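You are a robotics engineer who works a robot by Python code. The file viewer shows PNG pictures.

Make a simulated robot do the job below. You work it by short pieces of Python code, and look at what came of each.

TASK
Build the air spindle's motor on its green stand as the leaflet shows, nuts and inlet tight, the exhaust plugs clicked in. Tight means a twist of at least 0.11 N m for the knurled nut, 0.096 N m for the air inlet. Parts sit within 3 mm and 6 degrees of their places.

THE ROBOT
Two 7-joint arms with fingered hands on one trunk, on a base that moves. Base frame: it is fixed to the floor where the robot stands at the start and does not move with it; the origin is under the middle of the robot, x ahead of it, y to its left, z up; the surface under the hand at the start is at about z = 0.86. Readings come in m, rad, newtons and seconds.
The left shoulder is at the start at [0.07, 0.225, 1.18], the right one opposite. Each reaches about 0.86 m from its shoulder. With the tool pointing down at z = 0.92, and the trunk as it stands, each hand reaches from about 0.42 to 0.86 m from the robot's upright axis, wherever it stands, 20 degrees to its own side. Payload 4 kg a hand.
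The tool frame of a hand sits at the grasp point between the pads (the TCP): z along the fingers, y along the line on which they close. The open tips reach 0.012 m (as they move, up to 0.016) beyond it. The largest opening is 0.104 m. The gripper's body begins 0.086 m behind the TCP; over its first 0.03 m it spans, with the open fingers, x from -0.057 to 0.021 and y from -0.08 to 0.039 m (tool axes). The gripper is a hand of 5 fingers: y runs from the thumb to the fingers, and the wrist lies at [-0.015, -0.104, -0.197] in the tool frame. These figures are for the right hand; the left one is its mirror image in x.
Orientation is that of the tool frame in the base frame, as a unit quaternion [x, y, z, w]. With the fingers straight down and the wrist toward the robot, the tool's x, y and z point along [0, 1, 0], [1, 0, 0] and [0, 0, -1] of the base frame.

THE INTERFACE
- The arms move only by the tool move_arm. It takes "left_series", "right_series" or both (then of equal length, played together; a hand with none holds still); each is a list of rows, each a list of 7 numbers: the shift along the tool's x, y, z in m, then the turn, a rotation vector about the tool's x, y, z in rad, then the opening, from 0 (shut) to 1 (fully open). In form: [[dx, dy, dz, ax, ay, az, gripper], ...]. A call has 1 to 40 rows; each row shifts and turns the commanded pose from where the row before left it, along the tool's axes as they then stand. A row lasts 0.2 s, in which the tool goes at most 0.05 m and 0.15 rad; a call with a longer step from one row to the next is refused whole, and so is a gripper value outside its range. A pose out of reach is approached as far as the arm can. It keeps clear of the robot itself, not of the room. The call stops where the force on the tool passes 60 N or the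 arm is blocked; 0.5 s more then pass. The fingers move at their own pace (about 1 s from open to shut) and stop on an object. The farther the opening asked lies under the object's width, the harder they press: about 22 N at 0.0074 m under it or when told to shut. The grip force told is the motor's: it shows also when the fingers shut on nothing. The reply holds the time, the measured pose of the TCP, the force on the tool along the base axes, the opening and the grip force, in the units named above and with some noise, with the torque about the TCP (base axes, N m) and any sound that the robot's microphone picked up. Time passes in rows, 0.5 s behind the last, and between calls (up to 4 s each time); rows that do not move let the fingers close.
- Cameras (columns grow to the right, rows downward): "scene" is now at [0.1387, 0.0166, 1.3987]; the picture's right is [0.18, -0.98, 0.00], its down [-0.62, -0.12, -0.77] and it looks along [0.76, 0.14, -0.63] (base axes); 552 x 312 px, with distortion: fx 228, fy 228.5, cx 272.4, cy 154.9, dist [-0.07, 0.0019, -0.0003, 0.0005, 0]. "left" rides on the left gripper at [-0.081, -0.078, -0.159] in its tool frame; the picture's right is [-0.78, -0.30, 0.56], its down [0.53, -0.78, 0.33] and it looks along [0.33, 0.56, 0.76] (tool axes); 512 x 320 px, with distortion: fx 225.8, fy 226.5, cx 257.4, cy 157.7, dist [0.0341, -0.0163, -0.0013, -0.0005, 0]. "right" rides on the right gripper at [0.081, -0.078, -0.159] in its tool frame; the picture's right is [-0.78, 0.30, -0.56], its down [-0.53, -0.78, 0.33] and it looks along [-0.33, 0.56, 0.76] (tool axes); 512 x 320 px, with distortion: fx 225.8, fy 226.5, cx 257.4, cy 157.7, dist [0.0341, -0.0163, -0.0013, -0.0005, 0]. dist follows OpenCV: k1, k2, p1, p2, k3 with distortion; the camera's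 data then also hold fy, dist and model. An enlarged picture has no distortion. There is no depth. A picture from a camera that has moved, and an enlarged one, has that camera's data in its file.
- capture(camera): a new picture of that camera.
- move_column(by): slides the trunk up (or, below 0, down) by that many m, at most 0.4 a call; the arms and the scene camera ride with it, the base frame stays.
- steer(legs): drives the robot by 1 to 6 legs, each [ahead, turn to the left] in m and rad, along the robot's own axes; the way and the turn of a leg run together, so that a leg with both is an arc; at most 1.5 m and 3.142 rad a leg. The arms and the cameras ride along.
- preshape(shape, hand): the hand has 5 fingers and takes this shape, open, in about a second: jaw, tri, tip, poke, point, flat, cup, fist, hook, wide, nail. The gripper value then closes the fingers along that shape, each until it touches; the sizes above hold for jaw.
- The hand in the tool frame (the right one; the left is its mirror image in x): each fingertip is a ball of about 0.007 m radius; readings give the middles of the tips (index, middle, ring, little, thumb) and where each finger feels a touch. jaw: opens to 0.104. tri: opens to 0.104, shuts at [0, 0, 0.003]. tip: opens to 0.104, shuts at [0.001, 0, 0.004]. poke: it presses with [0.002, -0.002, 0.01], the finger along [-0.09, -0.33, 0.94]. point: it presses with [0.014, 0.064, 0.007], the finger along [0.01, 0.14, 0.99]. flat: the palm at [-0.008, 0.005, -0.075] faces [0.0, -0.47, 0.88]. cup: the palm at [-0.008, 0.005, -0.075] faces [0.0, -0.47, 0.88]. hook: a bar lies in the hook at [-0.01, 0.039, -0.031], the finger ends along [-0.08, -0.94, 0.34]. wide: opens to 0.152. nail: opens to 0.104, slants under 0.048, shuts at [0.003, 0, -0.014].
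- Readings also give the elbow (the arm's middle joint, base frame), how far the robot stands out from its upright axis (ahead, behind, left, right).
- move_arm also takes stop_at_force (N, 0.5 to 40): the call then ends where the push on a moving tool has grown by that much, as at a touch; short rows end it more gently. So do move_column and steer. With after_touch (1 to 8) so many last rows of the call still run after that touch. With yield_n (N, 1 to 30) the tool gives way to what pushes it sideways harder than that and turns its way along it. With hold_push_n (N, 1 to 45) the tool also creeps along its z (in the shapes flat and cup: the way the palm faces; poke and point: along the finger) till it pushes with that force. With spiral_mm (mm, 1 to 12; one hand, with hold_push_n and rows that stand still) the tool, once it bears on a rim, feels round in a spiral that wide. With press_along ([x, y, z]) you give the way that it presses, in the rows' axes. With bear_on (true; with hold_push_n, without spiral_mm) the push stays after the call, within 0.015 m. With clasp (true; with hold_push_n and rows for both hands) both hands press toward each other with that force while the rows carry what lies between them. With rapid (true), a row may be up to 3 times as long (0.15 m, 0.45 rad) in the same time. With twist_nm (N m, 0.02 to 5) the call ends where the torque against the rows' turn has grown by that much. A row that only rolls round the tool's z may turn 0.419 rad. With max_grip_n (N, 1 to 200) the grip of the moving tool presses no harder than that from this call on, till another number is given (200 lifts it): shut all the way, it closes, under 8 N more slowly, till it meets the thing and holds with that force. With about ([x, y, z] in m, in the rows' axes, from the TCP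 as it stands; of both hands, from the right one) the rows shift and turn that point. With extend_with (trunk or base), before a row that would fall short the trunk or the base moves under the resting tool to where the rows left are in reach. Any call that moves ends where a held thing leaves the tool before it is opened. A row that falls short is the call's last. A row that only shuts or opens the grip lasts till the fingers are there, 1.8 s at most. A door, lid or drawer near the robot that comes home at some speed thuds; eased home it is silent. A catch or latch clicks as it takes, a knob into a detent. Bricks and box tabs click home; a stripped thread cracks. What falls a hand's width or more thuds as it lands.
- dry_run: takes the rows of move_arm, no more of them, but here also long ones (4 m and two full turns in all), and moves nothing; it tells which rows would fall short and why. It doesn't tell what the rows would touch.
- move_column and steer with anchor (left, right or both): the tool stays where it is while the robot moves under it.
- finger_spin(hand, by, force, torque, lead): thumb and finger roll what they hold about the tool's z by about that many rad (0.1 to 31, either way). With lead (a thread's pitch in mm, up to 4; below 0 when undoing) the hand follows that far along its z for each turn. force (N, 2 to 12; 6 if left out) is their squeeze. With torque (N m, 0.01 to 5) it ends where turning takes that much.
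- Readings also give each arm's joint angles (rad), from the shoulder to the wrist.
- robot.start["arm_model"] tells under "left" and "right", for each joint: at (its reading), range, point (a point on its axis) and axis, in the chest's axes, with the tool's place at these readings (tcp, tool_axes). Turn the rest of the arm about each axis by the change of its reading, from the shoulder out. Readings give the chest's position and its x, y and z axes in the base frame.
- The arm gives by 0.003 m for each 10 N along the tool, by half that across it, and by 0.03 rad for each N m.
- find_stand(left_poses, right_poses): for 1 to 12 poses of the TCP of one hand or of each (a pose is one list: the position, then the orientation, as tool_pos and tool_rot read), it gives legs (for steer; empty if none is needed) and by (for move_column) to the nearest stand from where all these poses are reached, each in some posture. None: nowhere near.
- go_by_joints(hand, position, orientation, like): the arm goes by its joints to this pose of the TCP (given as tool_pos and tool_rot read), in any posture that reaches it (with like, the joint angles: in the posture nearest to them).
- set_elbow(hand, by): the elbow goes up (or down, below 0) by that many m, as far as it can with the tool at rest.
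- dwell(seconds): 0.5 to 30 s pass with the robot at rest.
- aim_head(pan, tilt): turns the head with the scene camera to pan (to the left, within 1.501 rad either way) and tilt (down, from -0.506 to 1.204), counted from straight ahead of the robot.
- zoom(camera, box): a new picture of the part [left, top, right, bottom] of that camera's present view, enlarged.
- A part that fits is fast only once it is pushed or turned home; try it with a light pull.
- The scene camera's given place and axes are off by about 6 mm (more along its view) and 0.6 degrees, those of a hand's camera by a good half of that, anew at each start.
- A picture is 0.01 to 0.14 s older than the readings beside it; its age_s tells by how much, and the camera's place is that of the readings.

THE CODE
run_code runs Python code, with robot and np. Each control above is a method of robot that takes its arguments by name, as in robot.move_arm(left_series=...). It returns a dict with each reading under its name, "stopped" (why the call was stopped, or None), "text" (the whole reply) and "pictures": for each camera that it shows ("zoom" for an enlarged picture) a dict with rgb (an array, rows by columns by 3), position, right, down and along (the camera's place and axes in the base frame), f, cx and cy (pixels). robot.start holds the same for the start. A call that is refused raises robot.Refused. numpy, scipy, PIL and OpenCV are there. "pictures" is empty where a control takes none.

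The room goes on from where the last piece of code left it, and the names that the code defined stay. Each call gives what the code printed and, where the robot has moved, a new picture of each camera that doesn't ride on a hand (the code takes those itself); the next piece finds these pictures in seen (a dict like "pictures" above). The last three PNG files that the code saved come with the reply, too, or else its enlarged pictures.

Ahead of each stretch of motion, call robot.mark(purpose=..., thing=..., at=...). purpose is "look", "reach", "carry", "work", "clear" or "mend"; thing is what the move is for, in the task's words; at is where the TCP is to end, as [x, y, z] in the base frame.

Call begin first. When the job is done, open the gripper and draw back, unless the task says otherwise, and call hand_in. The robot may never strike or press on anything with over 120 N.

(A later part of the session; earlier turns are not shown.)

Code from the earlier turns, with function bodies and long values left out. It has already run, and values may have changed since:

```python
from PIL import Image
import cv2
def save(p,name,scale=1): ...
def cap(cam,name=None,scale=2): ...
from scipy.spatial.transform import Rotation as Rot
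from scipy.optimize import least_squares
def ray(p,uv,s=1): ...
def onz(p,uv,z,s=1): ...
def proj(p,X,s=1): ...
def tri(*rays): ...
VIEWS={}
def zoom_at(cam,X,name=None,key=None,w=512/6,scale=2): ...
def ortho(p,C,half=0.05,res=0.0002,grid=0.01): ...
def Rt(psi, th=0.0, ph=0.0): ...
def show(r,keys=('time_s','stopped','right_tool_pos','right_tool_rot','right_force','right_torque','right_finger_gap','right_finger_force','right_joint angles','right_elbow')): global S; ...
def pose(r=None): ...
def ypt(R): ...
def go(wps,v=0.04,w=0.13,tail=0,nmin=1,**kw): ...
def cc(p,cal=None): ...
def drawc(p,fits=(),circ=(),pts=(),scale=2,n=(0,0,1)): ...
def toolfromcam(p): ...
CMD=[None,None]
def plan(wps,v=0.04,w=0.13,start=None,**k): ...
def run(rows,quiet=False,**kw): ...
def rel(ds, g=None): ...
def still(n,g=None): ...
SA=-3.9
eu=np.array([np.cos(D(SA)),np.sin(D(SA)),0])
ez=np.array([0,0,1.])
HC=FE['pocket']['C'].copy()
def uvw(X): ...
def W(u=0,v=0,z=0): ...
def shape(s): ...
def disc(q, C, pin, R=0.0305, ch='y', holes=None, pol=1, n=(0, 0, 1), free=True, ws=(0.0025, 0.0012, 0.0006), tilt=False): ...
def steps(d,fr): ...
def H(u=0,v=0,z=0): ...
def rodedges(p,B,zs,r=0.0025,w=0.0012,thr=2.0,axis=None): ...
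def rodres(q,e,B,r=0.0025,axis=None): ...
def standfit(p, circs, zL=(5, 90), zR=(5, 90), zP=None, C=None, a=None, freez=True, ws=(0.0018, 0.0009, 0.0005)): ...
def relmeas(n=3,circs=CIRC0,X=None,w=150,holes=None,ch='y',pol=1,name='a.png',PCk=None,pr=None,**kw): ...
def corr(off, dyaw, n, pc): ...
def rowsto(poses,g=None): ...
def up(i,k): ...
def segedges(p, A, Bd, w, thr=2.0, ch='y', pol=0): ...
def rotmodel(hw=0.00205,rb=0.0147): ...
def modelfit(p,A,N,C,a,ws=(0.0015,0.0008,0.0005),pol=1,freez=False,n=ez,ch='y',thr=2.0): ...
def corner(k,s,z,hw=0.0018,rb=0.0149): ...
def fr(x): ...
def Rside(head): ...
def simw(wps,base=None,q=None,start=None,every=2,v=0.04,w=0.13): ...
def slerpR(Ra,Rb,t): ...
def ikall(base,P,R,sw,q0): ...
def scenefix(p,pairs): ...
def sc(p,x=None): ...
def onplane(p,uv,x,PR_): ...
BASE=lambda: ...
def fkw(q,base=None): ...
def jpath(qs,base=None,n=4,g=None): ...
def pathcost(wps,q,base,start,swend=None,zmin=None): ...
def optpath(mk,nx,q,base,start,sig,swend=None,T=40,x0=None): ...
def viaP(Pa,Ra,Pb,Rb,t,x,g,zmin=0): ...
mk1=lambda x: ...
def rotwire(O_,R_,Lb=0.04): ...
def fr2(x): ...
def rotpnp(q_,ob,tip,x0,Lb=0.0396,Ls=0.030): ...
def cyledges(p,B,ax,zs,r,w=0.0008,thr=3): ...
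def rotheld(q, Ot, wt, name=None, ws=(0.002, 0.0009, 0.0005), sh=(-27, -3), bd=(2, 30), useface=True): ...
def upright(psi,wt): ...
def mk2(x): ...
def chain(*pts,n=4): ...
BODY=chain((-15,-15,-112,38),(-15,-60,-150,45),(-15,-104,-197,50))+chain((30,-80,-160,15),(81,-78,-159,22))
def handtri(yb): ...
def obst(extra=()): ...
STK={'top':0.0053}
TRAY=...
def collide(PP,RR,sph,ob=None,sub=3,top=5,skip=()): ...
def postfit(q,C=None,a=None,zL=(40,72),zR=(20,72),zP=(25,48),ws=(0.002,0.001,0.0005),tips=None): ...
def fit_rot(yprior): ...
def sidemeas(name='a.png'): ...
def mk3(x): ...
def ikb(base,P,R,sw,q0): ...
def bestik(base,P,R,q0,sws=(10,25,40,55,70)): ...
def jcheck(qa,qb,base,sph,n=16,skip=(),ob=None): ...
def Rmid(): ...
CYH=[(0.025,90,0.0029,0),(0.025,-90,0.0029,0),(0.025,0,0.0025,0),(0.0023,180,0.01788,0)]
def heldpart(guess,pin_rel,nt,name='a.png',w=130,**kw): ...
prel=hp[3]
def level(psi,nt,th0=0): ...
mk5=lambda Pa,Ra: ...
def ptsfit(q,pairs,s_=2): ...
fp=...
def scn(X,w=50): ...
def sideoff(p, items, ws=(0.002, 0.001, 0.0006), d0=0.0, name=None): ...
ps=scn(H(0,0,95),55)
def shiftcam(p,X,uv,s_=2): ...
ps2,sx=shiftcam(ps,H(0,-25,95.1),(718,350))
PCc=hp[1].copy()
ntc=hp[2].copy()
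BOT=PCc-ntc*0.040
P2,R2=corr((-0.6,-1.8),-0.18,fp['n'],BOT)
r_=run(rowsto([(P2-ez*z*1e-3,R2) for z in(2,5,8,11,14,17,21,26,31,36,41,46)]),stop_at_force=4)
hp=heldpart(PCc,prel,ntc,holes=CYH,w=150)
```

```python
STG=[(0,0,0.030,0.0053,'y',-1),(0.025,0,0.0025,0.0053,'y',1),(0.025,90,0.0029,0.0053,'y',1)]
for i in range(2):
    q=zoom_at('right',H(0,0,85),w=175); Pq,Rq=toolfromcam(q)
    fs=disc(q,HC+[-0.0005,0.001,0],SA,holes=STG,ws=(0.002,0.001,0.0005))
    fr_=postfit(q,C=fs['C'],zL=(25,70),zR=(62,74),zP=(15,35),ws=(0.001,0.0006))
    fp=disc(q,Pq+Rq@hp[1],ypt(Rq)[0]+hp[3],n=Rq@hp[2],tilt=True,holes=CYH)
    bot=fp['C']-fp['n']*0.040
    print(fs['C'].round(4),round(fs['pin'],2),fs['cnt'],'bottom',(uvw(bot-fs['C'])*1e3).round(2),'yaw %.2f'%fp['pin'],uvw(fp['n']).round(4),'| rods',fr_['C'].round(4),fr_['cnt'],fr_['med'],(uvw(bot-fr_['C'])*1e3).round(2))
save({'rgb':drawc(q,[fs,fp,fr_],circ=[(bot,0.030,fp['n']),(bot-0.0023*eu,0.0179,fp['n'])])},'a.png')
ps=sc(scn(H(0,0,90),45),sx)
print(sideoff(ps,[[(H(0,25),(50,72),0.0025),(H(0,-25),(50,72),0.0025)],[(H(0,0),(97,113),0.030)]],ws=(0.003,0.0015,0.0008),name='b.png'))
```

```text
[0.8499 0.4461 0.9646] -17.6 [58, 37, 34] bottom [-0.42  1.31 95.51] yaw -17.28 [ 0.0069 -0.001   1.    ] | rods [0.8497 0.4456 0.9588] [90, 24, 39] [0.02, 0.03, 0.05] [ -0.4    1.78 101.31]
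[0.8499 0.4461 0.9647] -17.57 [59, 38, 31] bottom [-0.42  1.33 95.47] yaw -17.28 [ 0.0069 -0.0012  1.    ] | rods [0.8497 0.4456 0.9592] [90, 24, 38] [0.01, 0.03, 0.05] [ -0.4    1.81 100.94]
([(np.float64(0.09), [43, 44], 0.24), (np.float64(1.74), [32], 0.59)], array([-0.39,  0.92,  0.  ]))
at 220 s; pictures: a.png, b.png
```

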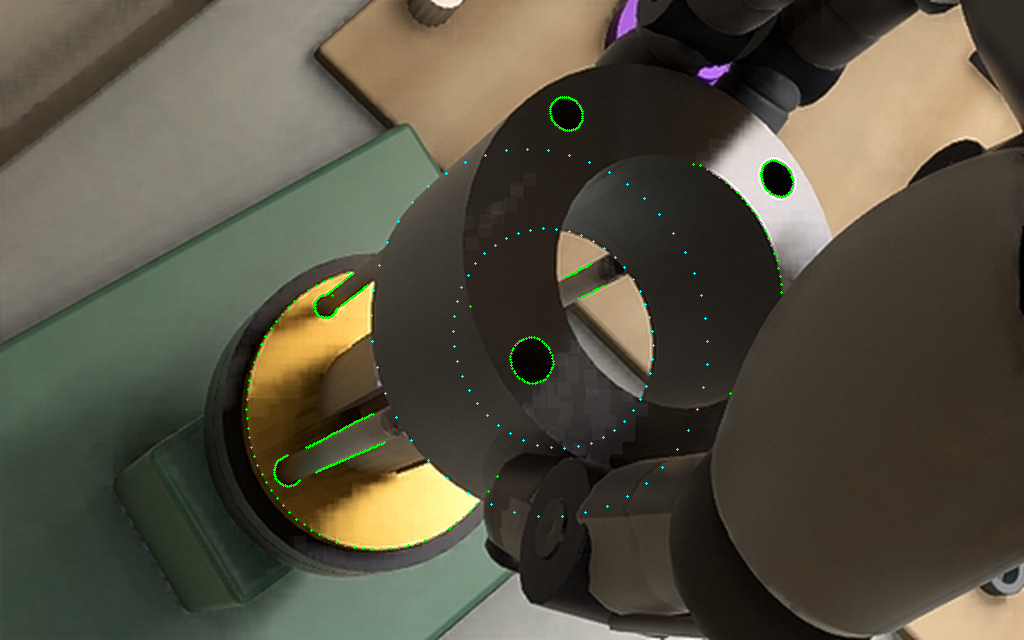

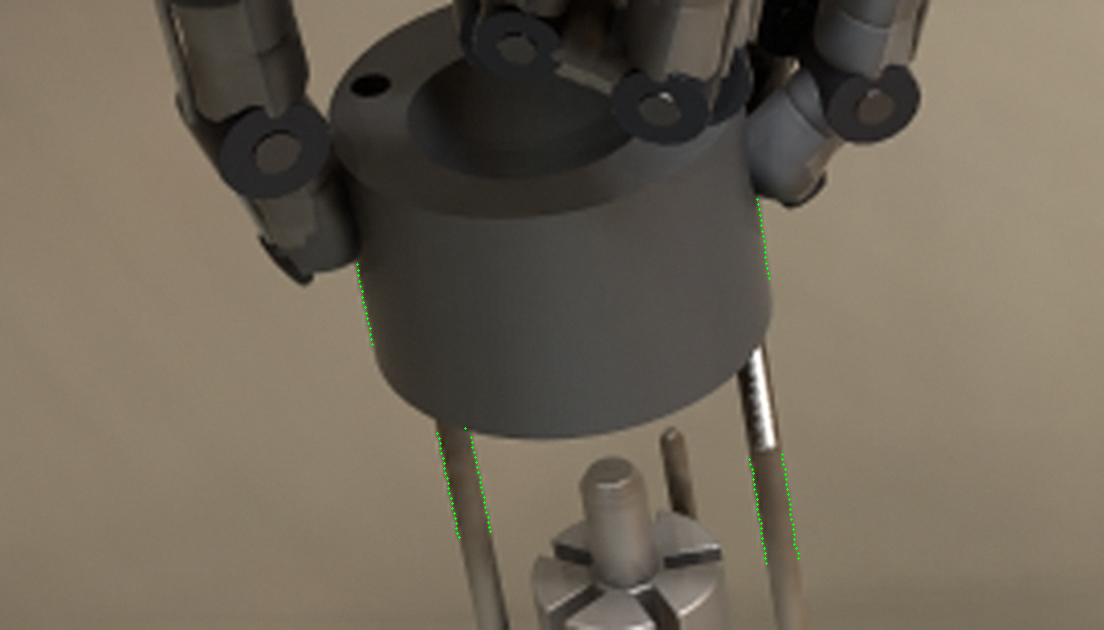

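```python
P2,R2=corr((-0.4,1.6),0.25,fp['n']*0.6+ez*0.4,BOT)
r_=run(rowsto([(P2-ez*z*1e-3,R2) for z in(-0.8,0,2,4,7,10,14,19,24,29,34)]),stop_at_force=4)
print(r_.get('right_touch'))
hp=heldpart(PCc,prel,ntc,holes=CYH,w=150); print(uvw(hp[0]['C']-HC)*1e3)
```

```text
time_s 222.6 | stopped None | right_tool_pos [0.8528, 0.4462, 1.0585] | right_force [-1.2, 0.0, -5.2] | right_torque [0.0, 0.01, -0.04] | right_finger_gap 0.0484 | right_finger_force 19.7 | right_joint angles [1.415, 0.775, -1.627, 0.796, -2.1, 1.698, -0.876] | 
  >> right_touch: [[0.0069, 0.0282, 0.0037], [-0.0073, 0.0278, 0.0038], -, -, [-0.0002, -0.0303, 0.0033]]
  >> right joints allow a turn about the tool's z of: [0.349, -2.094]
  >> stops so far: 1
  meas-cmd mm [0.9 2.2 0.2] deg [ 0.02  0.2  -0.  ] ypt [-75.49, 6.06, 0.38] swivel,clear (6.4, 0.133)
[[0.0069, 0.0282, 0.0037], [-0.0073, 0.0278, 0.0038], None, None, [-0.0002, -0.0303, 0.0033]]
centre in tool mm [-0.34  0.06 -7.12] n in tool [ 0.1147 -0.0004 -0.9934] n world [ 0.0093 -0.0046  0.9999] pin rel 58.12 [48, 48, 48, 26]
[  0.3583   0.2874 100.9175]
at 223 s; pictures: scene, a.png
```

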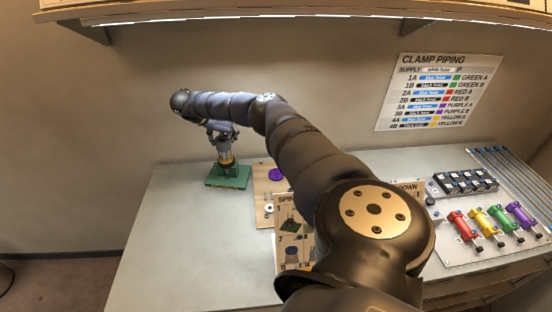

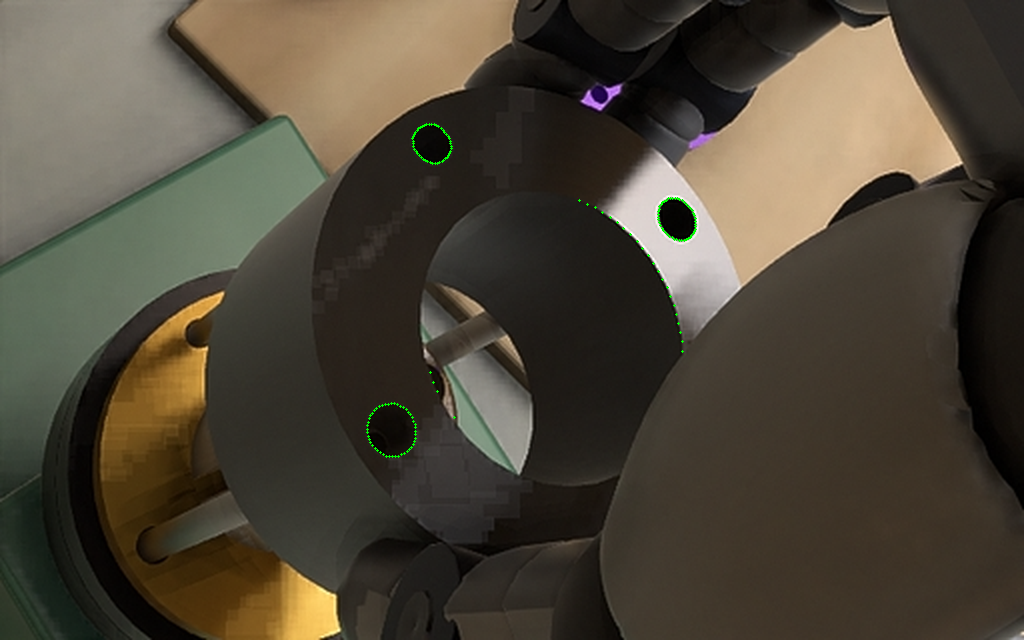

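```python
r_=run(rel([[-0.0003,0,-0.004]]+[[0,0,-0.004]]*4+[[0,0,-0.005]]*6+[[0,0,-0.003],[0,0,-0.002],[0,0,-0.002],[0,0,-0.002]],0.0),stop_at_force=4)
print(r_['right_fingertips'],r_.get('right_touch'))
P,R=pose(); print(uvw(P+R@PCc-HC)*1e3)
q=zoom_at('right',H(0,0,40),w=180); save(q,'a.png',2)
ps=sc(scn(H(0,0,45),55),sx); save(ps,'b.png',2)
```

```text
time_s 226.3 | stopped stopped in row 15 (right hand): the force on the tool changed by as much as was asked; the commanded pose now lies on the row's line, as far along as the tool got | right_tool_pos [0.8516, 0.446, 1.0026] | right_force [-0.4, 0.5, -2.7] | right_torque [-0.03, -0.04, 0.01] | right_finger_gap 0.0485 | right_finger_force 20.5 | right_joint angles [1.318, 0.71, -1.63, 0.682, -2.093, 1.592, -0.866] | 
  >> right_touch: [[0.007, 0.0275, 0.0041], [-0.0081, 0.0283, 0.0043], -, -, [0.0, -0.0292, 0.0028]]
  >> right joints allow a turn about the tool's z of: [0.175, -1.92]
  >> stops so far: 1
  >> stopped in row 15 (right hand): the force on the tool changed by as much as was asked; the commanded pose now lies on the row's line, as far along as the tool got
  meas-cmd mm [-0.   2.   3.3] deg [-0.06 -0.04 -0.12] ypt [-75.61, 6.27, 0.25] swivel,clear (8.7, 0.109)
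[[0.0082, 0.0319, 0.004], [-0.0092, 0.0323, 0.0043], [-0.0251, -0.0045, -0.0659], [-0.0374, -0.0056, -0.0706], [0.0004, -0.0349, 0.0027]] [[0.007, 0.0275, 0.0041], [-0.0081, 0.0283, 0.0043], None, None, [0.0, -0.0292, 0.0028]]
[-0.0871  1.8723 46.0579]
at 226 s; pictures: scene, a.png, b.png
```

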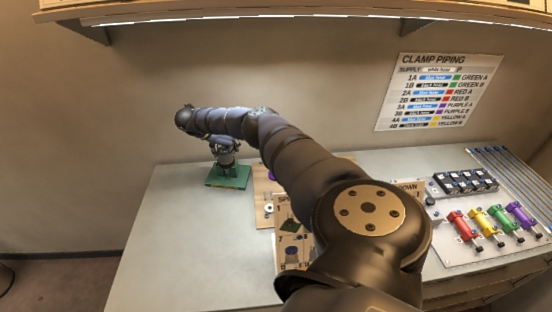

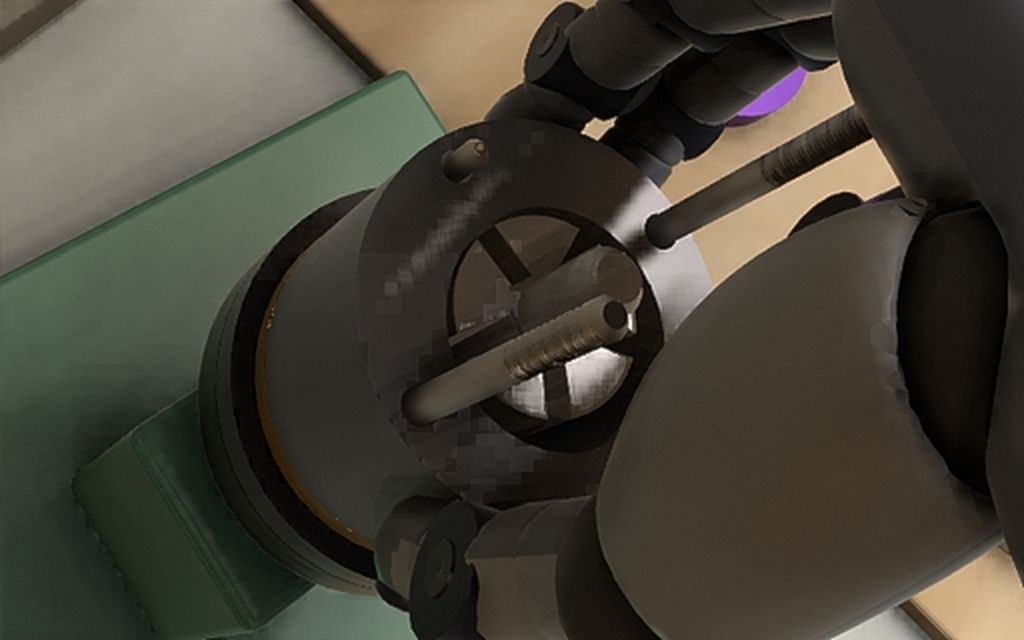

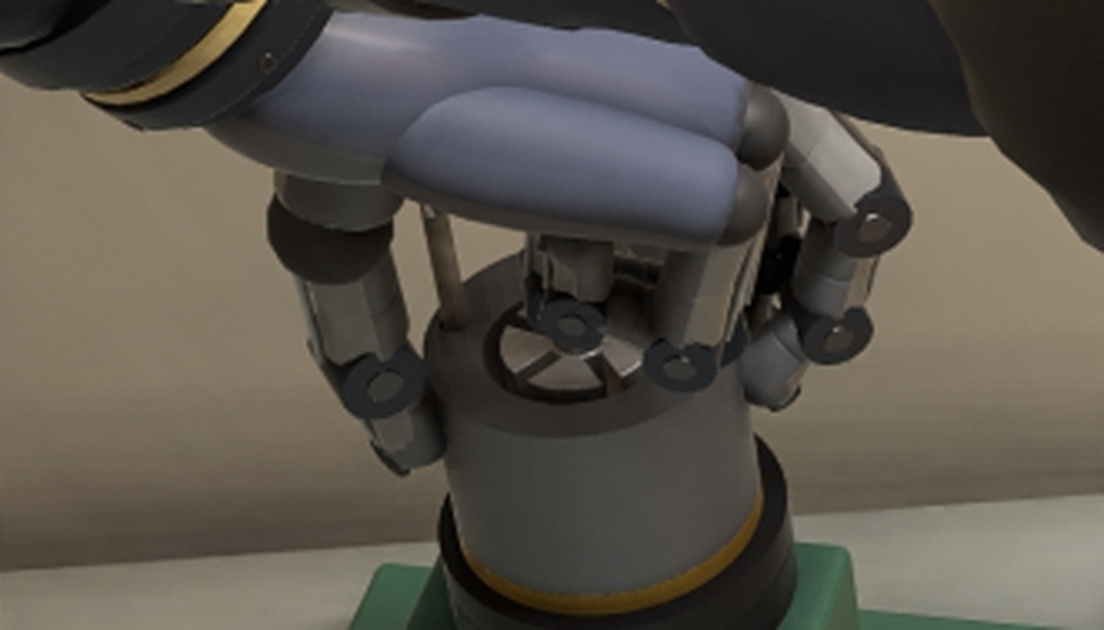

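```python
robot.mark(purpose='clear',thing='grey cylinder',at=[float(x) for x in H(0,0,125)])
r_=run(still(1,0.068)+rel([[0,0,z] for z in(0.008,0.02,0.025,0.022,0.012)],0.068))
q=zoom_at('right',H(0,0,60),w=110,key='18_top')
STC=[(0.0023,180,0.01788,0.0453,'y',1),(0.025,0,0.0025,0.0453,'y',1),(0.025,90,0.0029,0.0453,'y',1),(0.025,-90,0.0029,0.0453,'y',1),(0,0,0.030,0.0453,'y',0)]
fs=disc(q,HC+[0,0.001,0],SA,holes=STC,ws=(0.002,0.001,0.0005)); print(fs['C'],fs['pin'],fs['cnt'])
A_,N_=rotmodel(0.0021,0.0146); fr_=modelfit(q,A_,N_,fs['C']+ez*0.045,SA+5); print(uvw(fr_['C']-fs['C'])*1e3,fr_['a']-fs['pin'],fr_['n'],fr_['rms'])
save({'rgb':drawc(q,[fs,fr_])},'a.png')
ks=[k for k in VIEWS if k.split('_')[-1] in('v1','v2','v3','v4','v5')]; print(ks)
ims=[np.asarray(VIEWS[k]['rgb']).astype(np.uint8) for k in ks][:9]
while len(ims)%3: ims.append(ims[0]*0)
Image.fromarray(np.vstack([np.hstack(ims[i:i+3]) for i in range(0,len(ims),3)])).save('m1.png')
```

```text
time_s 229.3 | stopped None | right_tool_pos [0.8516, 0.4442, 1.0894] | right_force [0.0, 1.3, -0.2] | right_torque [-0.04, -0.03, 0.02] | right_finger_gap 0.0706 | right_finger_force 0.0 | right_joint angles [1.471, 0.794, -1.627, 0.827, -2.101, 1.751, -0.894] | 
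  >> right joints allow a turn about the tool's z of: [0.349, -2.094]
  >> stops so far: 1
  meas-cmd mm [-0.   0.2 -0.2] deg [0.14 0.1  0.  ] ypt [-75.48, 6.18, 0.48] swivel,clear (5.2, 0.145)
[0.8497 0.4444 0.9629] -17.7783612945899 [91, 32, 32, 34, 73]
[ 0.0594  0.2592 45.    ] 4.956804995663921 92 0.444310908679118
['0_v1', '0_v5', '12_v1', '14_v1', '14_v2', '16_v3', '16_v5', '17_v5', '17_v4']
at 229 s; pictures: scene, a.png, m1.png
```

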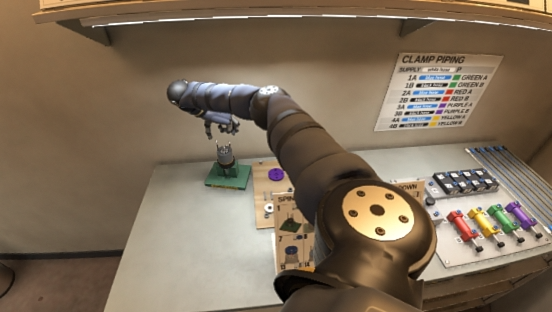

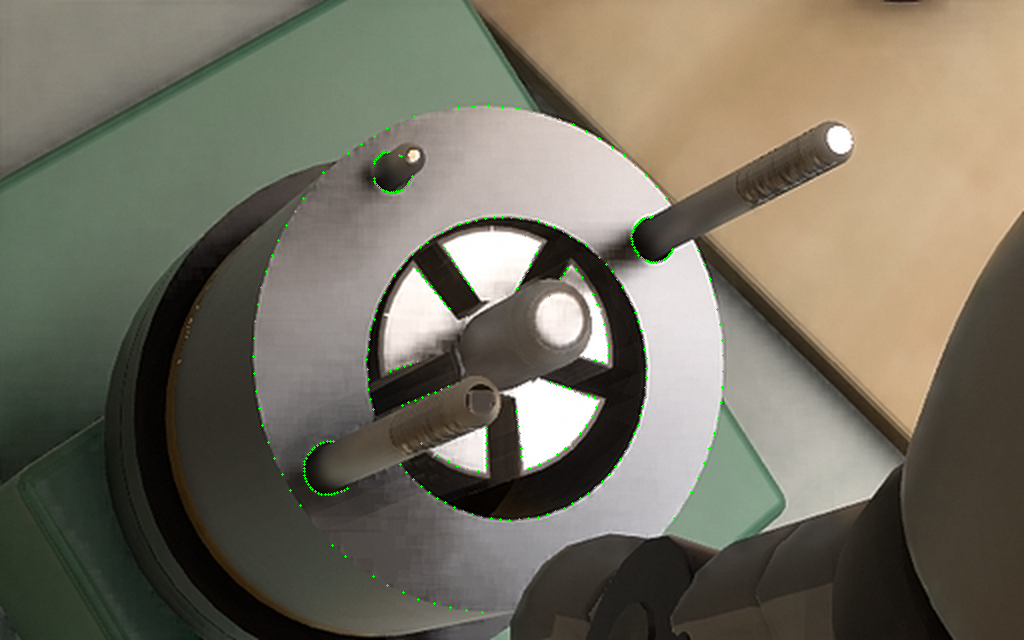

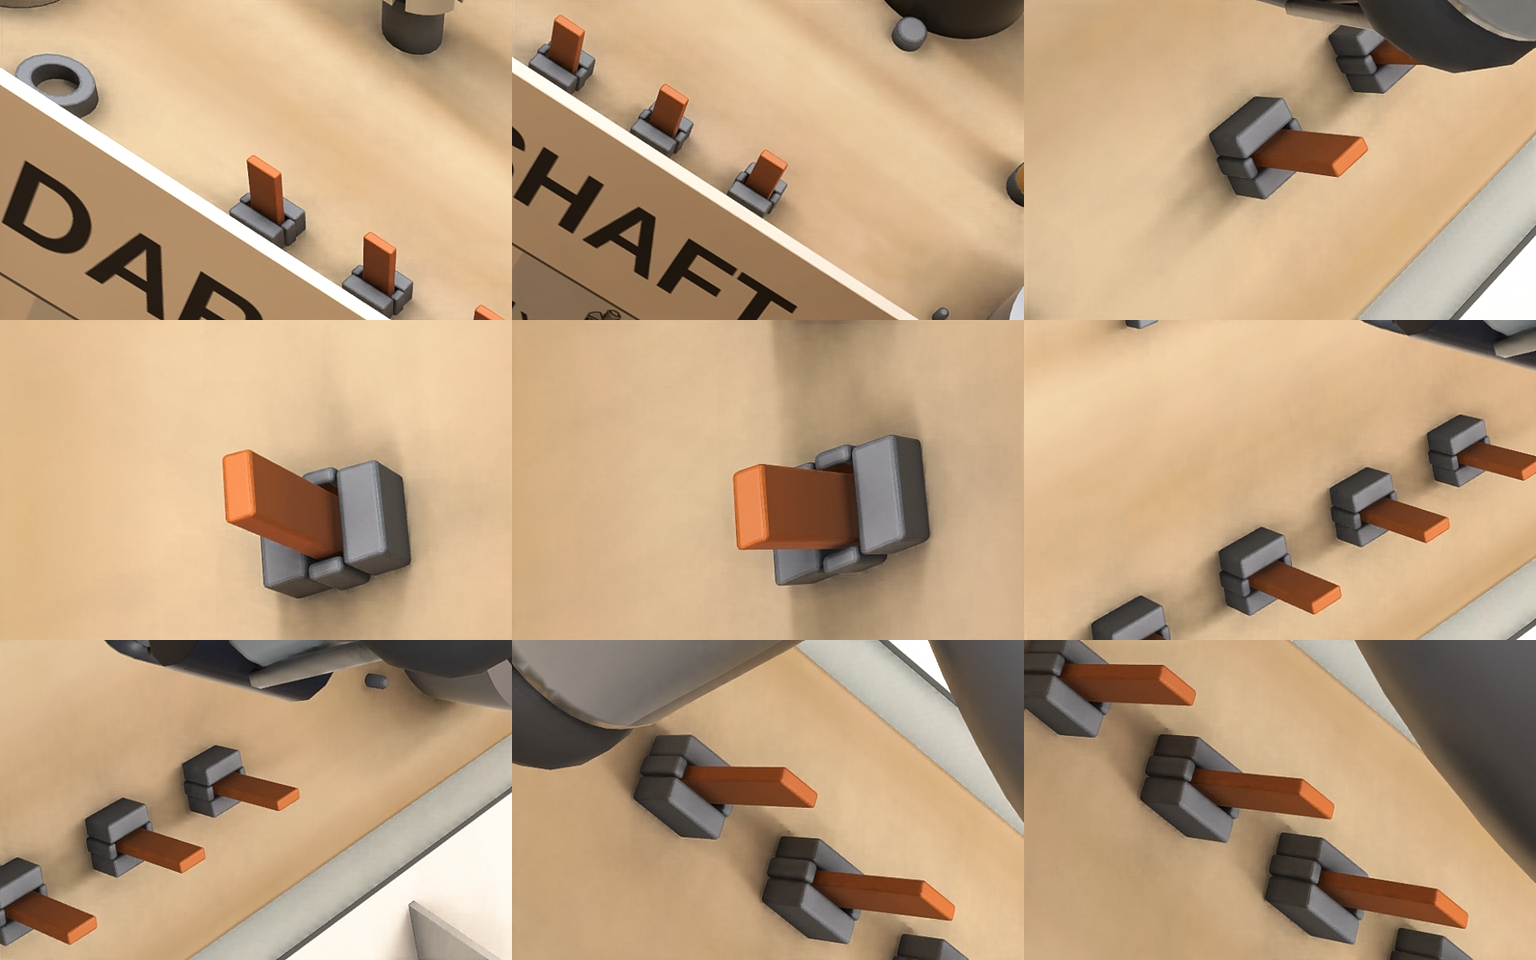

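```python
VO={'v1':[('12_v1',(327,156)),('14_v1',(239,167))],'v3':[('16_v3',(302,279)),('16_v5',(82,292)),('17_v4',(427,268))],'v4':[('16_v3',(412,209)),('16_v5',(193,221)),('17_v5',(426,261)),('17_v4',(293,159))],'v5':[('16_v5',(288,159)),('17_v5',(288,148)),('17_v4',(154,45))]}
VT={}
for k,l in VO.items():
    X,e=tri(*[ray(cc(VIEWS[v]),uv) for v,uv in l]); VT[k]=X; print(k,X,np.round(e,4))
zt=np.mean([v[2] for v in VT.values()]); VT['v2']=onz(cc(VIEWS['14_v2']),(239,187),zt); print(VT['v2'],zt)
Image.fromarray(np.hstack([ortho(cc(VIEWS[v]),np.r_[VT[k][:2],zt],half=0.0125,res=0.00005,grid=0.002) for v,k in(('14_v1','v1'),('14_v2','v2'),('17_v5','v5'))])).save('m1.png')
```

```text
v1 [0.6196 0.1967 0.907 ] [0.0006 0.0006]
v3 [0.6152 0.126  0.9037] [0.0004 0.0002 0.0002]
v4 [0.6132 0.0899 0.9039] [0.0004 0.0001 0.0002 0.0002]
v5 [0.6111 0.0539 0.904 ] [0.0003 0.0002 0.0002]
[0.6162 0.1617 0.9047] 0.9046733053740554
at 229 s; pictures: m1.png
```

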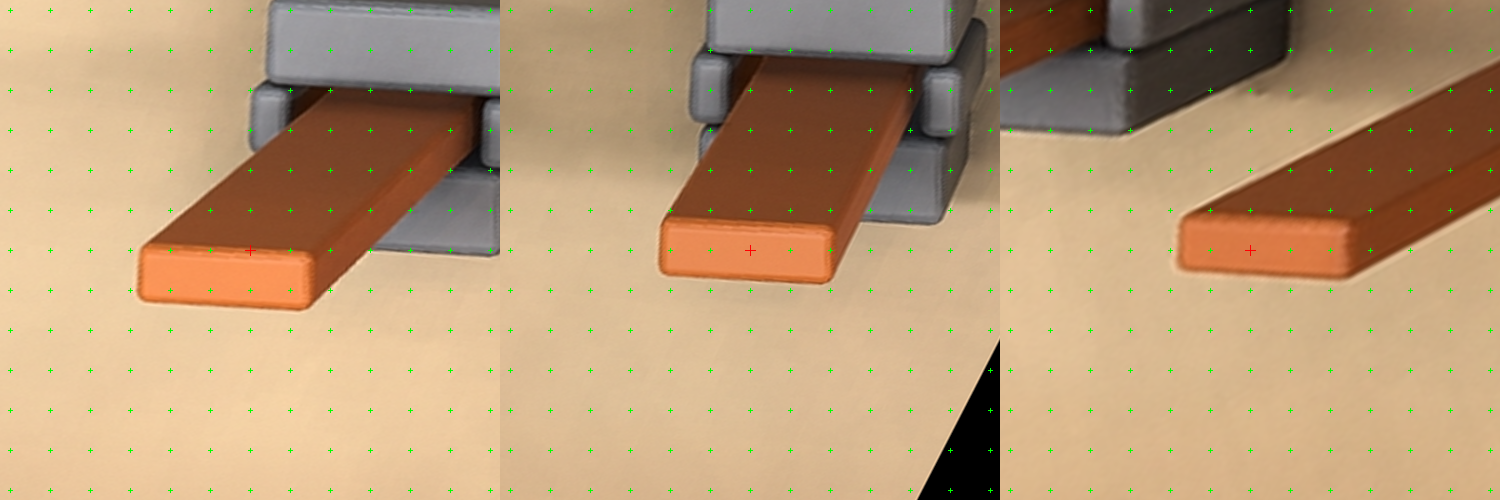

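```python
VP=[np.array([0.6152+0.00205*(2-i),0.126+0.03605*(2-i),0.905]) for i in range(5)]; VPSI=-183.2; RV=Rt(VPSI)
for i in range(5): TRAY['v%d'%(i+1)]=(*VP[i][:2],0.005,0.906)
STK['top']=0.0453
def handtip(yb):
    return np.array(chain((1,yb,4,7),(3,yb+7.5,-9,8.5),(7,yb+15,-36,10),(10,30,-80,12))
      +chain((-9,32,-80,12),(-10,22,-27,9),(-10,-8,-44,8))+chain((-28,30,-78,11),(-27,17,-29,8),(-26,-11,-48,8),(-25,-6,-64,7))+chain((-45,25,-72,11),(-42,15,-36,8),(-38,-12,-56,8))
      +chain((0,-yb-1,3,7),(0,-yb-9,-15,9),(3,-yb-20,-45,13),(3,-50,-75,18))+BODY)*1e-3
st=(CMD[0].copy(),CMD[1].copy()); q0=np.array(S['right_joint angles'])
PM=np.array([0.735,0.30,1.06]); RM=Rt(-112)
w1=[(st[0]+[-0.02,-0.03,0.004],Rt(-82,4),0.07),(PM,RM,0.07)]
oo=simw(w1,every=3); rows,PP,RR=plan(w1); print(collide(PP,RR,handtri(42),top=3)); qa=oo[-1][0]
for i in(0,4):
    w2=[(VP[i]+[0.02,0.02,0.075],Rt(VPSI+15),0.016),(VP[i]+[0,0,0.025],RV,0.016),(VP[i],RV,0.016)]
    oo=simw(w2,q=qa,start=(PM,RM),every=3); qv=oo[-1][0]
    w3=[(VP[i]+[0,0,0.03],RV,0),viaP(VP[i]+[0,0,0.03],RV,H(0,-10,110),Rt(5),0.25,np.array([0,0,0.04,0,0,0.0]),0),(H(-40,-30,125),Rt(-15),0),(H(0,-10,105),Rt(5),0),(H(0,-10,72),Rt(5),0)]
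    print('carry'); oo=simw(w3,q=qv,start=(VP[i],RV),every=4)
```

```text
0 [0.841 0.428 1.092]   q [ 1.47  0.84 -1.62  0.89 -2.08  1.81 -0.84] sw 5 clr 0.147 err 0.0000 elbow [0.59 0.29 1.33]
3 [0.772 0.339 1.081]   q [ 1.4   1.1  -1.55  1.21 -1.88  2.   -0.44] sw 4 clr 0.144 err 0.0000 elbow [0.58 0.2  1.32]
5 [0.735 0.3   1.06 ]   q [ 1.32  1.22 -1.53  1.32 -1.75  2.   -0.23] sw 6 clr 0.140 err 0.0000 elbow [0.57 0.16 1.32]
[('rodR', np.float64(27.8), 1, [-9.0, 42.0, 4.0]), ('rodL', np.float64(28.4), 1, [0.0, -43.0, 3.0]), ('wall', np.float64(67.0), 1, [81.0, -78.0, -159.0])]
0 [0.728 0.295 1.06 ]   q [ 1.31  1.24 -1.52  1.34 -1.71  2.   -0.17] sw 6 clr 0.140 err 0.0000 elbow [0.57 0.16 1.32]
3 [0.69  0.264 1.041]   q [ 1.23  1.35 -1.51  1.4  -1.5   1.93  0.16] sw 9 clr 0.124 err 0.0000 elbow [0.56 0.12 1.32]
6 [0.656 0.234 1.004]   q [ 1.12  1.45 -1.54  1.42 -1.3   1.74  0.4 ] sw 17 clr 0.104 err 0.0000 elbow [0.54 0.09 1.33]
9 [0.624 0.203 0.953]   q [ 0.99  1.53 -1.63  1.42 -1.09  1.47  0.54] sw 29 clr 0.102 err 0.0000 elbow [0.53 0.07 1.33]
11 [0.619 0.198 0.905]   q [ 0.91  1.46 -1.69  1.32 -0.99  1.34  0.51] sw 37 clr 0.093 err 0.0000 elbow [0.54 0.08 1.32]
carry
0 [0.619 0.198 0.926]   q [ 0.94  1.51 -1.67  1.37 -1.01  1.37  0.54] sw 34 clr 0.102 err 0.0000 elbow [0.53 0.07 1.33]
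4 [0.652 0.231 0.992]   q [ 1.03  1.6  -1.58  1.37 -0.84  1.38  0.91] sw 27 clr 0.116 err 0.0000 elbow [0.52 0.06 1.35]
8 [0.689 0.274 1.021]   q [ 1.07  1.62 -1.54  1.38 -0.74  1.18  1.33] sw 22 clr 0.128 err 0.0000 elbow [0.51 0.05 1.35]
12 [0.712 0.313 1.044]   q [ 1.08  1.68 -1.49  1.54 -0.82  0.85  1.87] sw 20 clr 0.111 err 0.0000 elbow [0.5  0.04 1.36]
16 [0.732 0.352 1.064]   q [ 1.02  1.69 -1.37  1.72 -1.33  0.6   2.79] sw 16 clr 0.112 err 0.0000 elbow [0.5  0.04 1.37]
20 [0.752 0.387 1.078]   q [ 1.22  1.57 -1.44  1.79 -2.01  0.82  3.  ] sw 8 clr 0.158 err 0.0316 elbow [0.52 0.06 1.35]
24 [0.778 0.414 1.087]   q [ 0.45  0.31  0.49  1.82 -2.86  1.67  3.  ] sw -88 clr -0.023 err 0.0689 elbow [0.44 0.31 1.08]
28 [0.823 0.431 1.086]   q [ 0.55  0.28  0.45  1.71 -2.86  1.57  3.  ] sw -91 clr -0.008 err 0.1114 elbow [0.45 0.33 1.09]
31 [0.848 0.435 1.036]   q [ 0.54  0.35  0.45  1.46 -2.86  1.4   3.  ] sw -88 clr -0.028 err 0.0733 elbow [0.46 0.32 1.1 ]
0 [0.727 0.279 1.06 ]   q [ 1.31  1.28 -1.52  1.36 -1.72  1.99 -0.18] sw 7 clr 0.142 err 0.0000 elbow [0.57 0.14 1.32]
3 [0.685 0.173 1.041]   q [ 1.21  1.55 -1.56  1.46 -1.53  1.87  0.01] sw 15 clr 0.125 err 0.0000 elbow [0.53 0.07 1.34]
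6 [0.649 0.1   1.004]   q [ 1.12  1.69 -1.68  1.41 -1.33  1.67  0.12] sw 28 clr 0.106 err 0.0000 elbow [0.5  0.03 1.36]
9 [0.616 0.058 0.953]   q [ 1.04  1.7  -1.88  1.29 -1.04  1.44  0.18] sw 44 clr 0.104 err 0.0000 elbow [0.5  0.03 1.36]
11 [0.611 0.054 0.905]   q [ 0.98  1.59 -2.01  1.16 -0.84  1.31  0.12] sw 55 clr 0.094 err 0.0000 elbow [0.52 0.05 1.34]
carry
0 [0.611 0.054 0.926]   q [ 1.01  1.65 -1.97  1.22 -0.91  1.35  0.17] sw 51 clr 0.102 err 0.0000 elbow [0.5  0.04 1.35]
4 [0.644 0.106 0.992]   q [ 1.1   1.74 -1.81  1.23 -0.78  1.46  0.6 ] sw 37 clr 0.117 err 0.0000 elbow [0.49 0.02 1.36]
8 [0.684 0.176 1.021]   q [ 1.15  1.75 -1.72  1.29 -0.66  1.28  1.1 ] sw 29 clr 0.129 err 0.0000 elbow [0.49 0.02 1.37]
12 [0.708 0.242 1.044]   q [ 1.14  1.8  -1.62  1.5  -0.7   0.92  1.67] sw 24 clr 0.112 err 0.0000 elbow [0.48 0.01 1.37]
16 [0.728 0.309 1.064]   q [ 0.98  1.79 -1.39  1.72 -1.15  0.56  2.59] sw 21 clr 0.111 err 0.0000 elbow [0.48 0.02 1.38]
20 [0.75  0.367 1.078]   q [ 1.29  1.63 -1.52  1.81 -1.99  0.79  3.  ] sw 9 clr 0.152 err 0.0302 elbow [0.51 0.05 1.35]
24 [0.777 0.41  1.087]   q [ 0.44  0.32  0.5   1.83 -2.86  1.67  3.  ] sw -88 clr -0.025 err 0.0673 elbow [0.44 0.3  1.08]
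28 [0.823 0.432 1.086]   q [ 0.55  0.28  0.45  1.71 -2.86  1.57  3.  ] sw -91 clr -0.008 err 0.1114 elbow [0.45 0.33 1.09]
31 [0.848 0.435 1.036]   q [ 0.54  0.35  0.45  1.46 -2.86  1.4   3.  ] sw -88 clr -0.028 err 0.0733 elbow [0.46 0.32 1.1 ]
at 229 s; pictures: none, as the robot has not moved
```

```python
PM=np.array([0.735,0.29,1.04]); RM=Rt(-112,0,10)
w1=[(st[0]+[-0.035,-0.045,0.002],Rt(-84,4,5),0.07),(PM,RM,0.07)]
oo=simw(w1,every=2); rows,PP,RR=plan(w1); print(collide(PP,RR,handtri(42),top=3)); qa=oo[-1][0]
def tovane(i): return [(VP[i]+[0.025,0.02,0.07],Rt(VPSI+20,0,4),0.016),(VP[i]+[0,0,0.022],RV,0.016)]
def tostand(P0_,R0_,PH,RH):
    psiH=ypt(RH)[0]
    return [(P0_+[0,0,0.025],R0_,0),(P0_+[0.02,0.02,0.075],Rt(-160,0,4),0),(np.array([0.735,0.5*(P0_[1]+0.42),1.045]),Rt(-95,0,8),0),(PH+W(-48,-12,14),Rt(psiH-18,0,2),0),(PH,RH,0)]
for i in(0,4):
    w2=tovane(i)+[(VP[i],RV,0.016)]
    c_,inf=pathcost(w2,qa,BASE(),(PM,RM)); print(inf); qv=inf['q']
    for psi in(5,-36):
        w3=tostand(VP[i],RV,H(0,-10,90),Rt(psi)); print(pathcost(w3,qv,BASE(),(VP[i],RV))[1])
        rows,PP,RR=plan(w3,start=(VP[i],RV)); print(collide(PP[3:],RR[3:],np.vstack([handtip(6.5),[[0,0,z,0.0045] for z in(0.015,0.025,0.033)]]),top=4))
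```

```text
0 [0.841 0.43  1.091]   q [ 1.47  0.86 -1.61  0.92 -2.07  1.79 -0.83] sw 4 clr 0.147 err 0.0000 elbow [0.59 0.28 1.33]
2 [0.799 0.376 1.089]   q [ 1.44  1.08 -1.55  1.19 -1.95  1.88 -0.61] sw 3 clr 0.148 err 0.0000 elbow [0.59 0.21 1.33]
4 [0.761 0.326 1.068]   q [ 1.36  1.24 -1.52  1.36 -1.81  1.87 -0.37] sw 4 clr 0.145 err 0.0000 elbow [0.57 0.16 1.33]
6 [0.735 0.29  1.04 ]   q [ 1.28  1.35 -1.53  1.44 -1.71  1.79 -0.22] sw 8 clr 0.145 err 0.0000 elbow [0.56 0.12 1.33]
[('rodR', np.float64(26.5), 1, [-9.0, 42.0, 4.0]), ('rodL', np.float64(28.8), 1, [0.0, -43.0, 3.0]), ('wall', np.float64(67.9), 1, [81.0, -78.0, -159.0])]
{'n': 12, 'mg': np.float64(0.22), 'elb': np.float64(-0.049), 'clr': np.float64(0.095), 'err': np.float64(0.0), 'wall': np.float64(0.113), 'sw': 38, 'q': array([ 0.94,  1.47, -1.74,  1.32, -0.98,  1.33,  0.5 ])}
{'n': 27, 'mg': np.float64(0.19), 'elb': np.float64(-0.048), 'clr': np.float64(0.092), 'err': np.float64(0.0), 'wall': np.float64(0.045), 'sw': 8, 'q': array([ 1.37,  1.24, -1.61,  1.39, -2.21,  1.01, -1.94])}
[('rodR', np.float64(4.3), 24, [0.0, -10.0, -2.0]), ('housing', np.float64(7.2), 24, [0.0, 0.0, 33.0]), ('rodL', np.float64(18.5), 24, [3.0, 14.0, -9.0]), ('pin', np.float64(20.8), 24, [0.0, 0.0, 33.0])]
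{'n': 22, 'mg': np.float64(0.18), 'elb': np.float64(-0.048), 'clr': np.float64(0.092), 'err': np.float64(0.0), 'wall': np.float64(0.065), 'sw': 7, 'q': array([ 1.4 ,  1.03, -1.63,  1.2 , -2.22,  1.46, -1.35])}
[('rodR', np.float64(1.0), 18, [2.0, 10.0, -2.0]), ('housing', np.float64(7.2), 19, [0.0, 0.0, 33.0]), ('pin', np.float64(20.8), 19, [0.0, 0.0, 33.0]), ('rodL', np.float64(22.7), 19, [0.0, -12.0, -6.0])]
{'n': 12, 'mg': np.float64(0.23), 'elb': np.float64(-0.045), 'clr': np.float64(0.095), 'err': np.float64(0.0), 'wall': np.float64(0.113), 'sw': 56, 'q': array([ 1.  ,  1.6 , -2.05,  1.16, -0.84,  1.3 ,  0.12])}
{'n': 27, 'mg': np.float64(0.27), 'elb': np.float64(-0.042), 'clr': np.float64(0.094), 'err': np.float64(0.0), 'wall': np.float64(0.045), 'sw': 7, 'q': array([ 1.32,  1.24, -1.55,  1.39, -2.22,  1.02, -1.96])}
[('rodR', np.float64(4.3), 24, [0.0, -10.0, -2.0]), ('housing', np.float64(7.2), 24, [0.0, 0.0, 33.0]), ('rodL', np.float64(18.5), 24, [3.0, 14.0, -9.0]), ('pin', np.float64(20.8), 24, [0.0, 0.0, 33.0])]
{'n': 22, 'mg': np.float64(0.19), 'elb': np.float64(-0.044), 'clr': np.float64(0.094), 'err': np.float64(0.0), 'wall': np.float64(0.065), 'sw': 5, 'q': array([ 1.37,  1.03, -1.57,  1.2 , -2.25,  1.47, -1.36])}
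[('rodR', np.float64(1.0), 18, [2.0, 10.0, -2.0]), ('housing', np.float64(7.2), 19, [0.0, 0.0, 33.0]), ('pin', np.float64(20.8), 19, [0.0, 0.0, 33.0]), ('rodL', np.float64(22.7), 19, [0.0, -12.0, -6.0])]
at 229 s; pictures: none, as the robot has not moved
```

```python
robot.mark(purpose='reach',thing='vane 1',at=[float(x) for x in VP[0]])
r_=go(w1); assert not r_['stopped']
shape('tip')
r_=go(tovane(0),tail=1); print(r_['right_fingertips'])
q=zoom_at('right',VP[0]-[0,0,0.008],w=100,key='19_v1'); Pq,Rq=toolfromcam(q)
def vanewire(T,R_,L=0.038):
    # T: centre of the top face; R_ columns: width, normal, down
    return [T+R_@np.array([sx*0.00435,sy*0.00155,z]) for z in(0,L) for sx,sy in((1,1),(1,-1),(-1,-1),(-1,1))]
save({'rgb':drawc(q,pts=vanewire(VP[0],RV)+[Pq+Rq@np.array(r_['right_fingertips'][i]) for i in(0,4)])},'a.png')
ps=scn(CMD[0]+[0,0,0.03],70); save(ps,'b.png',2); cap('right','c.png')
```

```text
time_s 231.1 | stopped None | right_tool_pos [0.7334, 0.2914, 1.0389] | right_force [-0.7, 0.8, -0.3] | right_torque [-0.03, -0.02, 0.0] | right_finger_gap 0.072 | right_finger_force 0.1 | right_joint angles [1.257, 1.358, -1.497, 1.461, -1.712, 1.784, -0.209] | 
  >> right joints allow a turn about the tool's z of: [6.283, -2.618]
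  >> stops so far: 1
  meas-cmd mm [-1.6  1.4 -1.1] deg [ 0.22 -0.32 -0.01] ypt [-111.97, 0.21, 10.32] swivel,clear (7.8, 0.144)
time_s 232.0 | stopped None | right_tool_pos [0.7338, 0.2916, 1.0393] | right_force [0.4, 0.6, 0.4] | right_finger_gap 0.0949 | 
  >> stops so far: 1
[[0.0007, 0.056, 0.0042], [-0.0087, -0.0044, -0.0415], [-0.0255, -0.0073, -0.0566], [-0.0357, -0.0093, -0.0614], [0.0, -0.0591, 0.0019]]
time_s 235.1 | stopped None | right_tool_pos [0.6199, 0.1977, 0.9263] | right_force [-0.2, -0.1, 0.3] | right_torque [-0.02, -0.01, -0.04] | right_finger_gap 0.0169 | right_finger_force 0.0 | right_joint angles [0.897, 1.508, -1.628, 1.367, -1.018, 1.374, 0.55] | 
  >> right joints allow a turn about the tool's z of: [4.712, -2.793]
  >> stops so far: 1
  meas-cmd mm [ 0.6 -0.4 -0.7] deg [-0.32  0.01 -0.2 ] ypt [176.6, 0.32, 0.01] swivel,clear (34.0, 0.101)
[[0.0005, 0.0143, 0.0041], [-0.0091, -0.0043, -0.0468], [-0.0243, -0.0073, -0.0549], [-0.0359, -0.0079, -0.0619], [0.0001, -0.0168, 0.0037]]
at 235 s; pictures: scene, a.png, b.png, c.png
```

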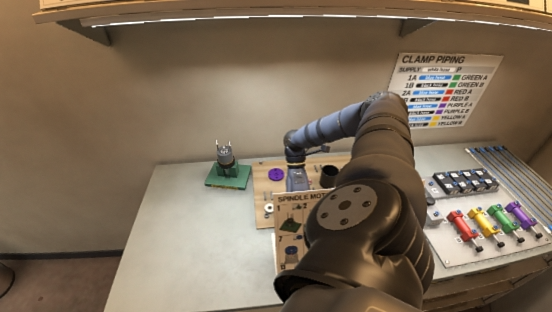

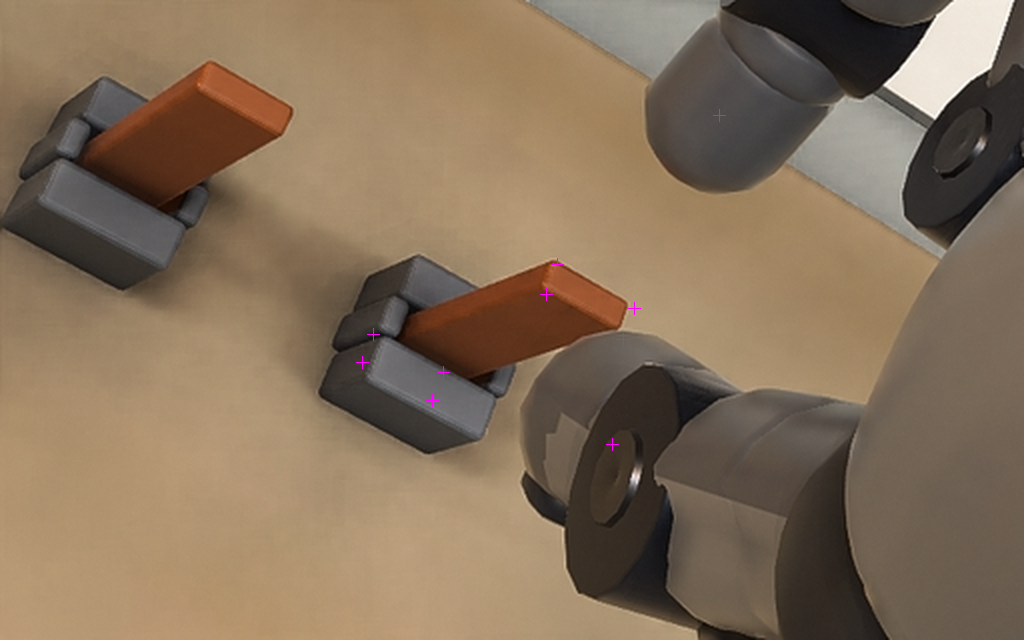

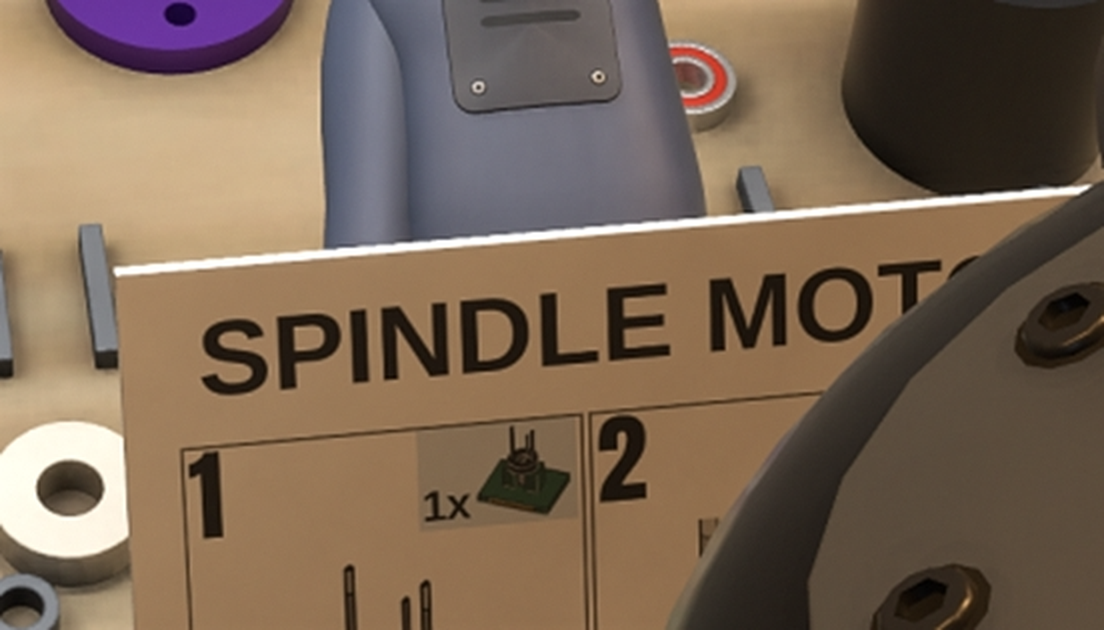

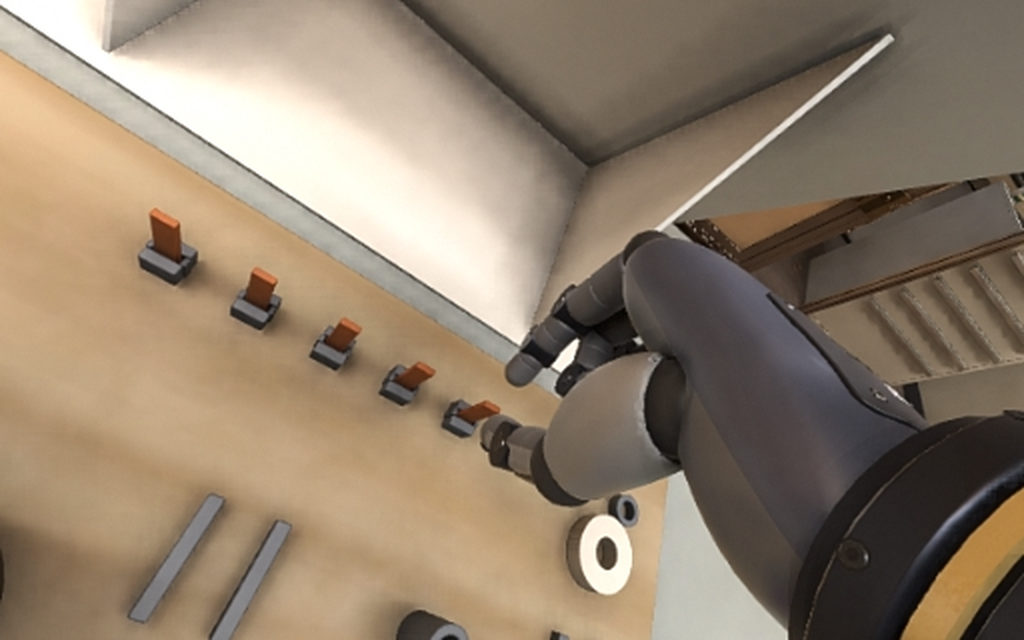

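```python
qm=zoom_at('right',Pq+Rq@np.array([-0.005,0.015,-0.025]),w=100); Pm,Rm_=toolfromcam(qm)
im=drawc(qm,scale=3); im=np.clip((im/255.)**0.55*255,0,255).astype(np.uint8)
for y in range(-10,45,5):
    for z in range(-50,6,5):
        u=proj(cc(qm),Pm+Rm_@np.array([-0.001,y*1e-3,z*1e-3]),3); cv2.circle(im,tuple(int(v) for v in u),2,(0,255,0),-1)
        if y%10==0 and z%10==0: cv2.putText(im,'%d,%d'%(y,z),(int(u[0])+3,int(u[1])-3),0,0.5,(255,255,0),1)
save({'rgb':im},'a.png')
print(onz(cc(q),(586,294),0.905,2)-Pq, Rq.T@(onz(cc(q),(586,294),0.905,2)-Pq))
p=robot.capture(camera='right')['pictures']['right']
for i in range(5):
    qi=zoom_at('right',VP[i],w=60,key='19_v%d'%(i+1))
Image.fromarray(np.hstack([ortho(cc(VIEWS['19_v%d'%(i+1)]),VP[i],half=0.0075,res=0.00005,grid=0.002) for i in range(5)])).save('m1.png')
```

```text
[-0.0007  0.0009 -0.0207] [-0.001   0.0007  0.0207]
at 235 s; pictures: a.png, m1.png
```

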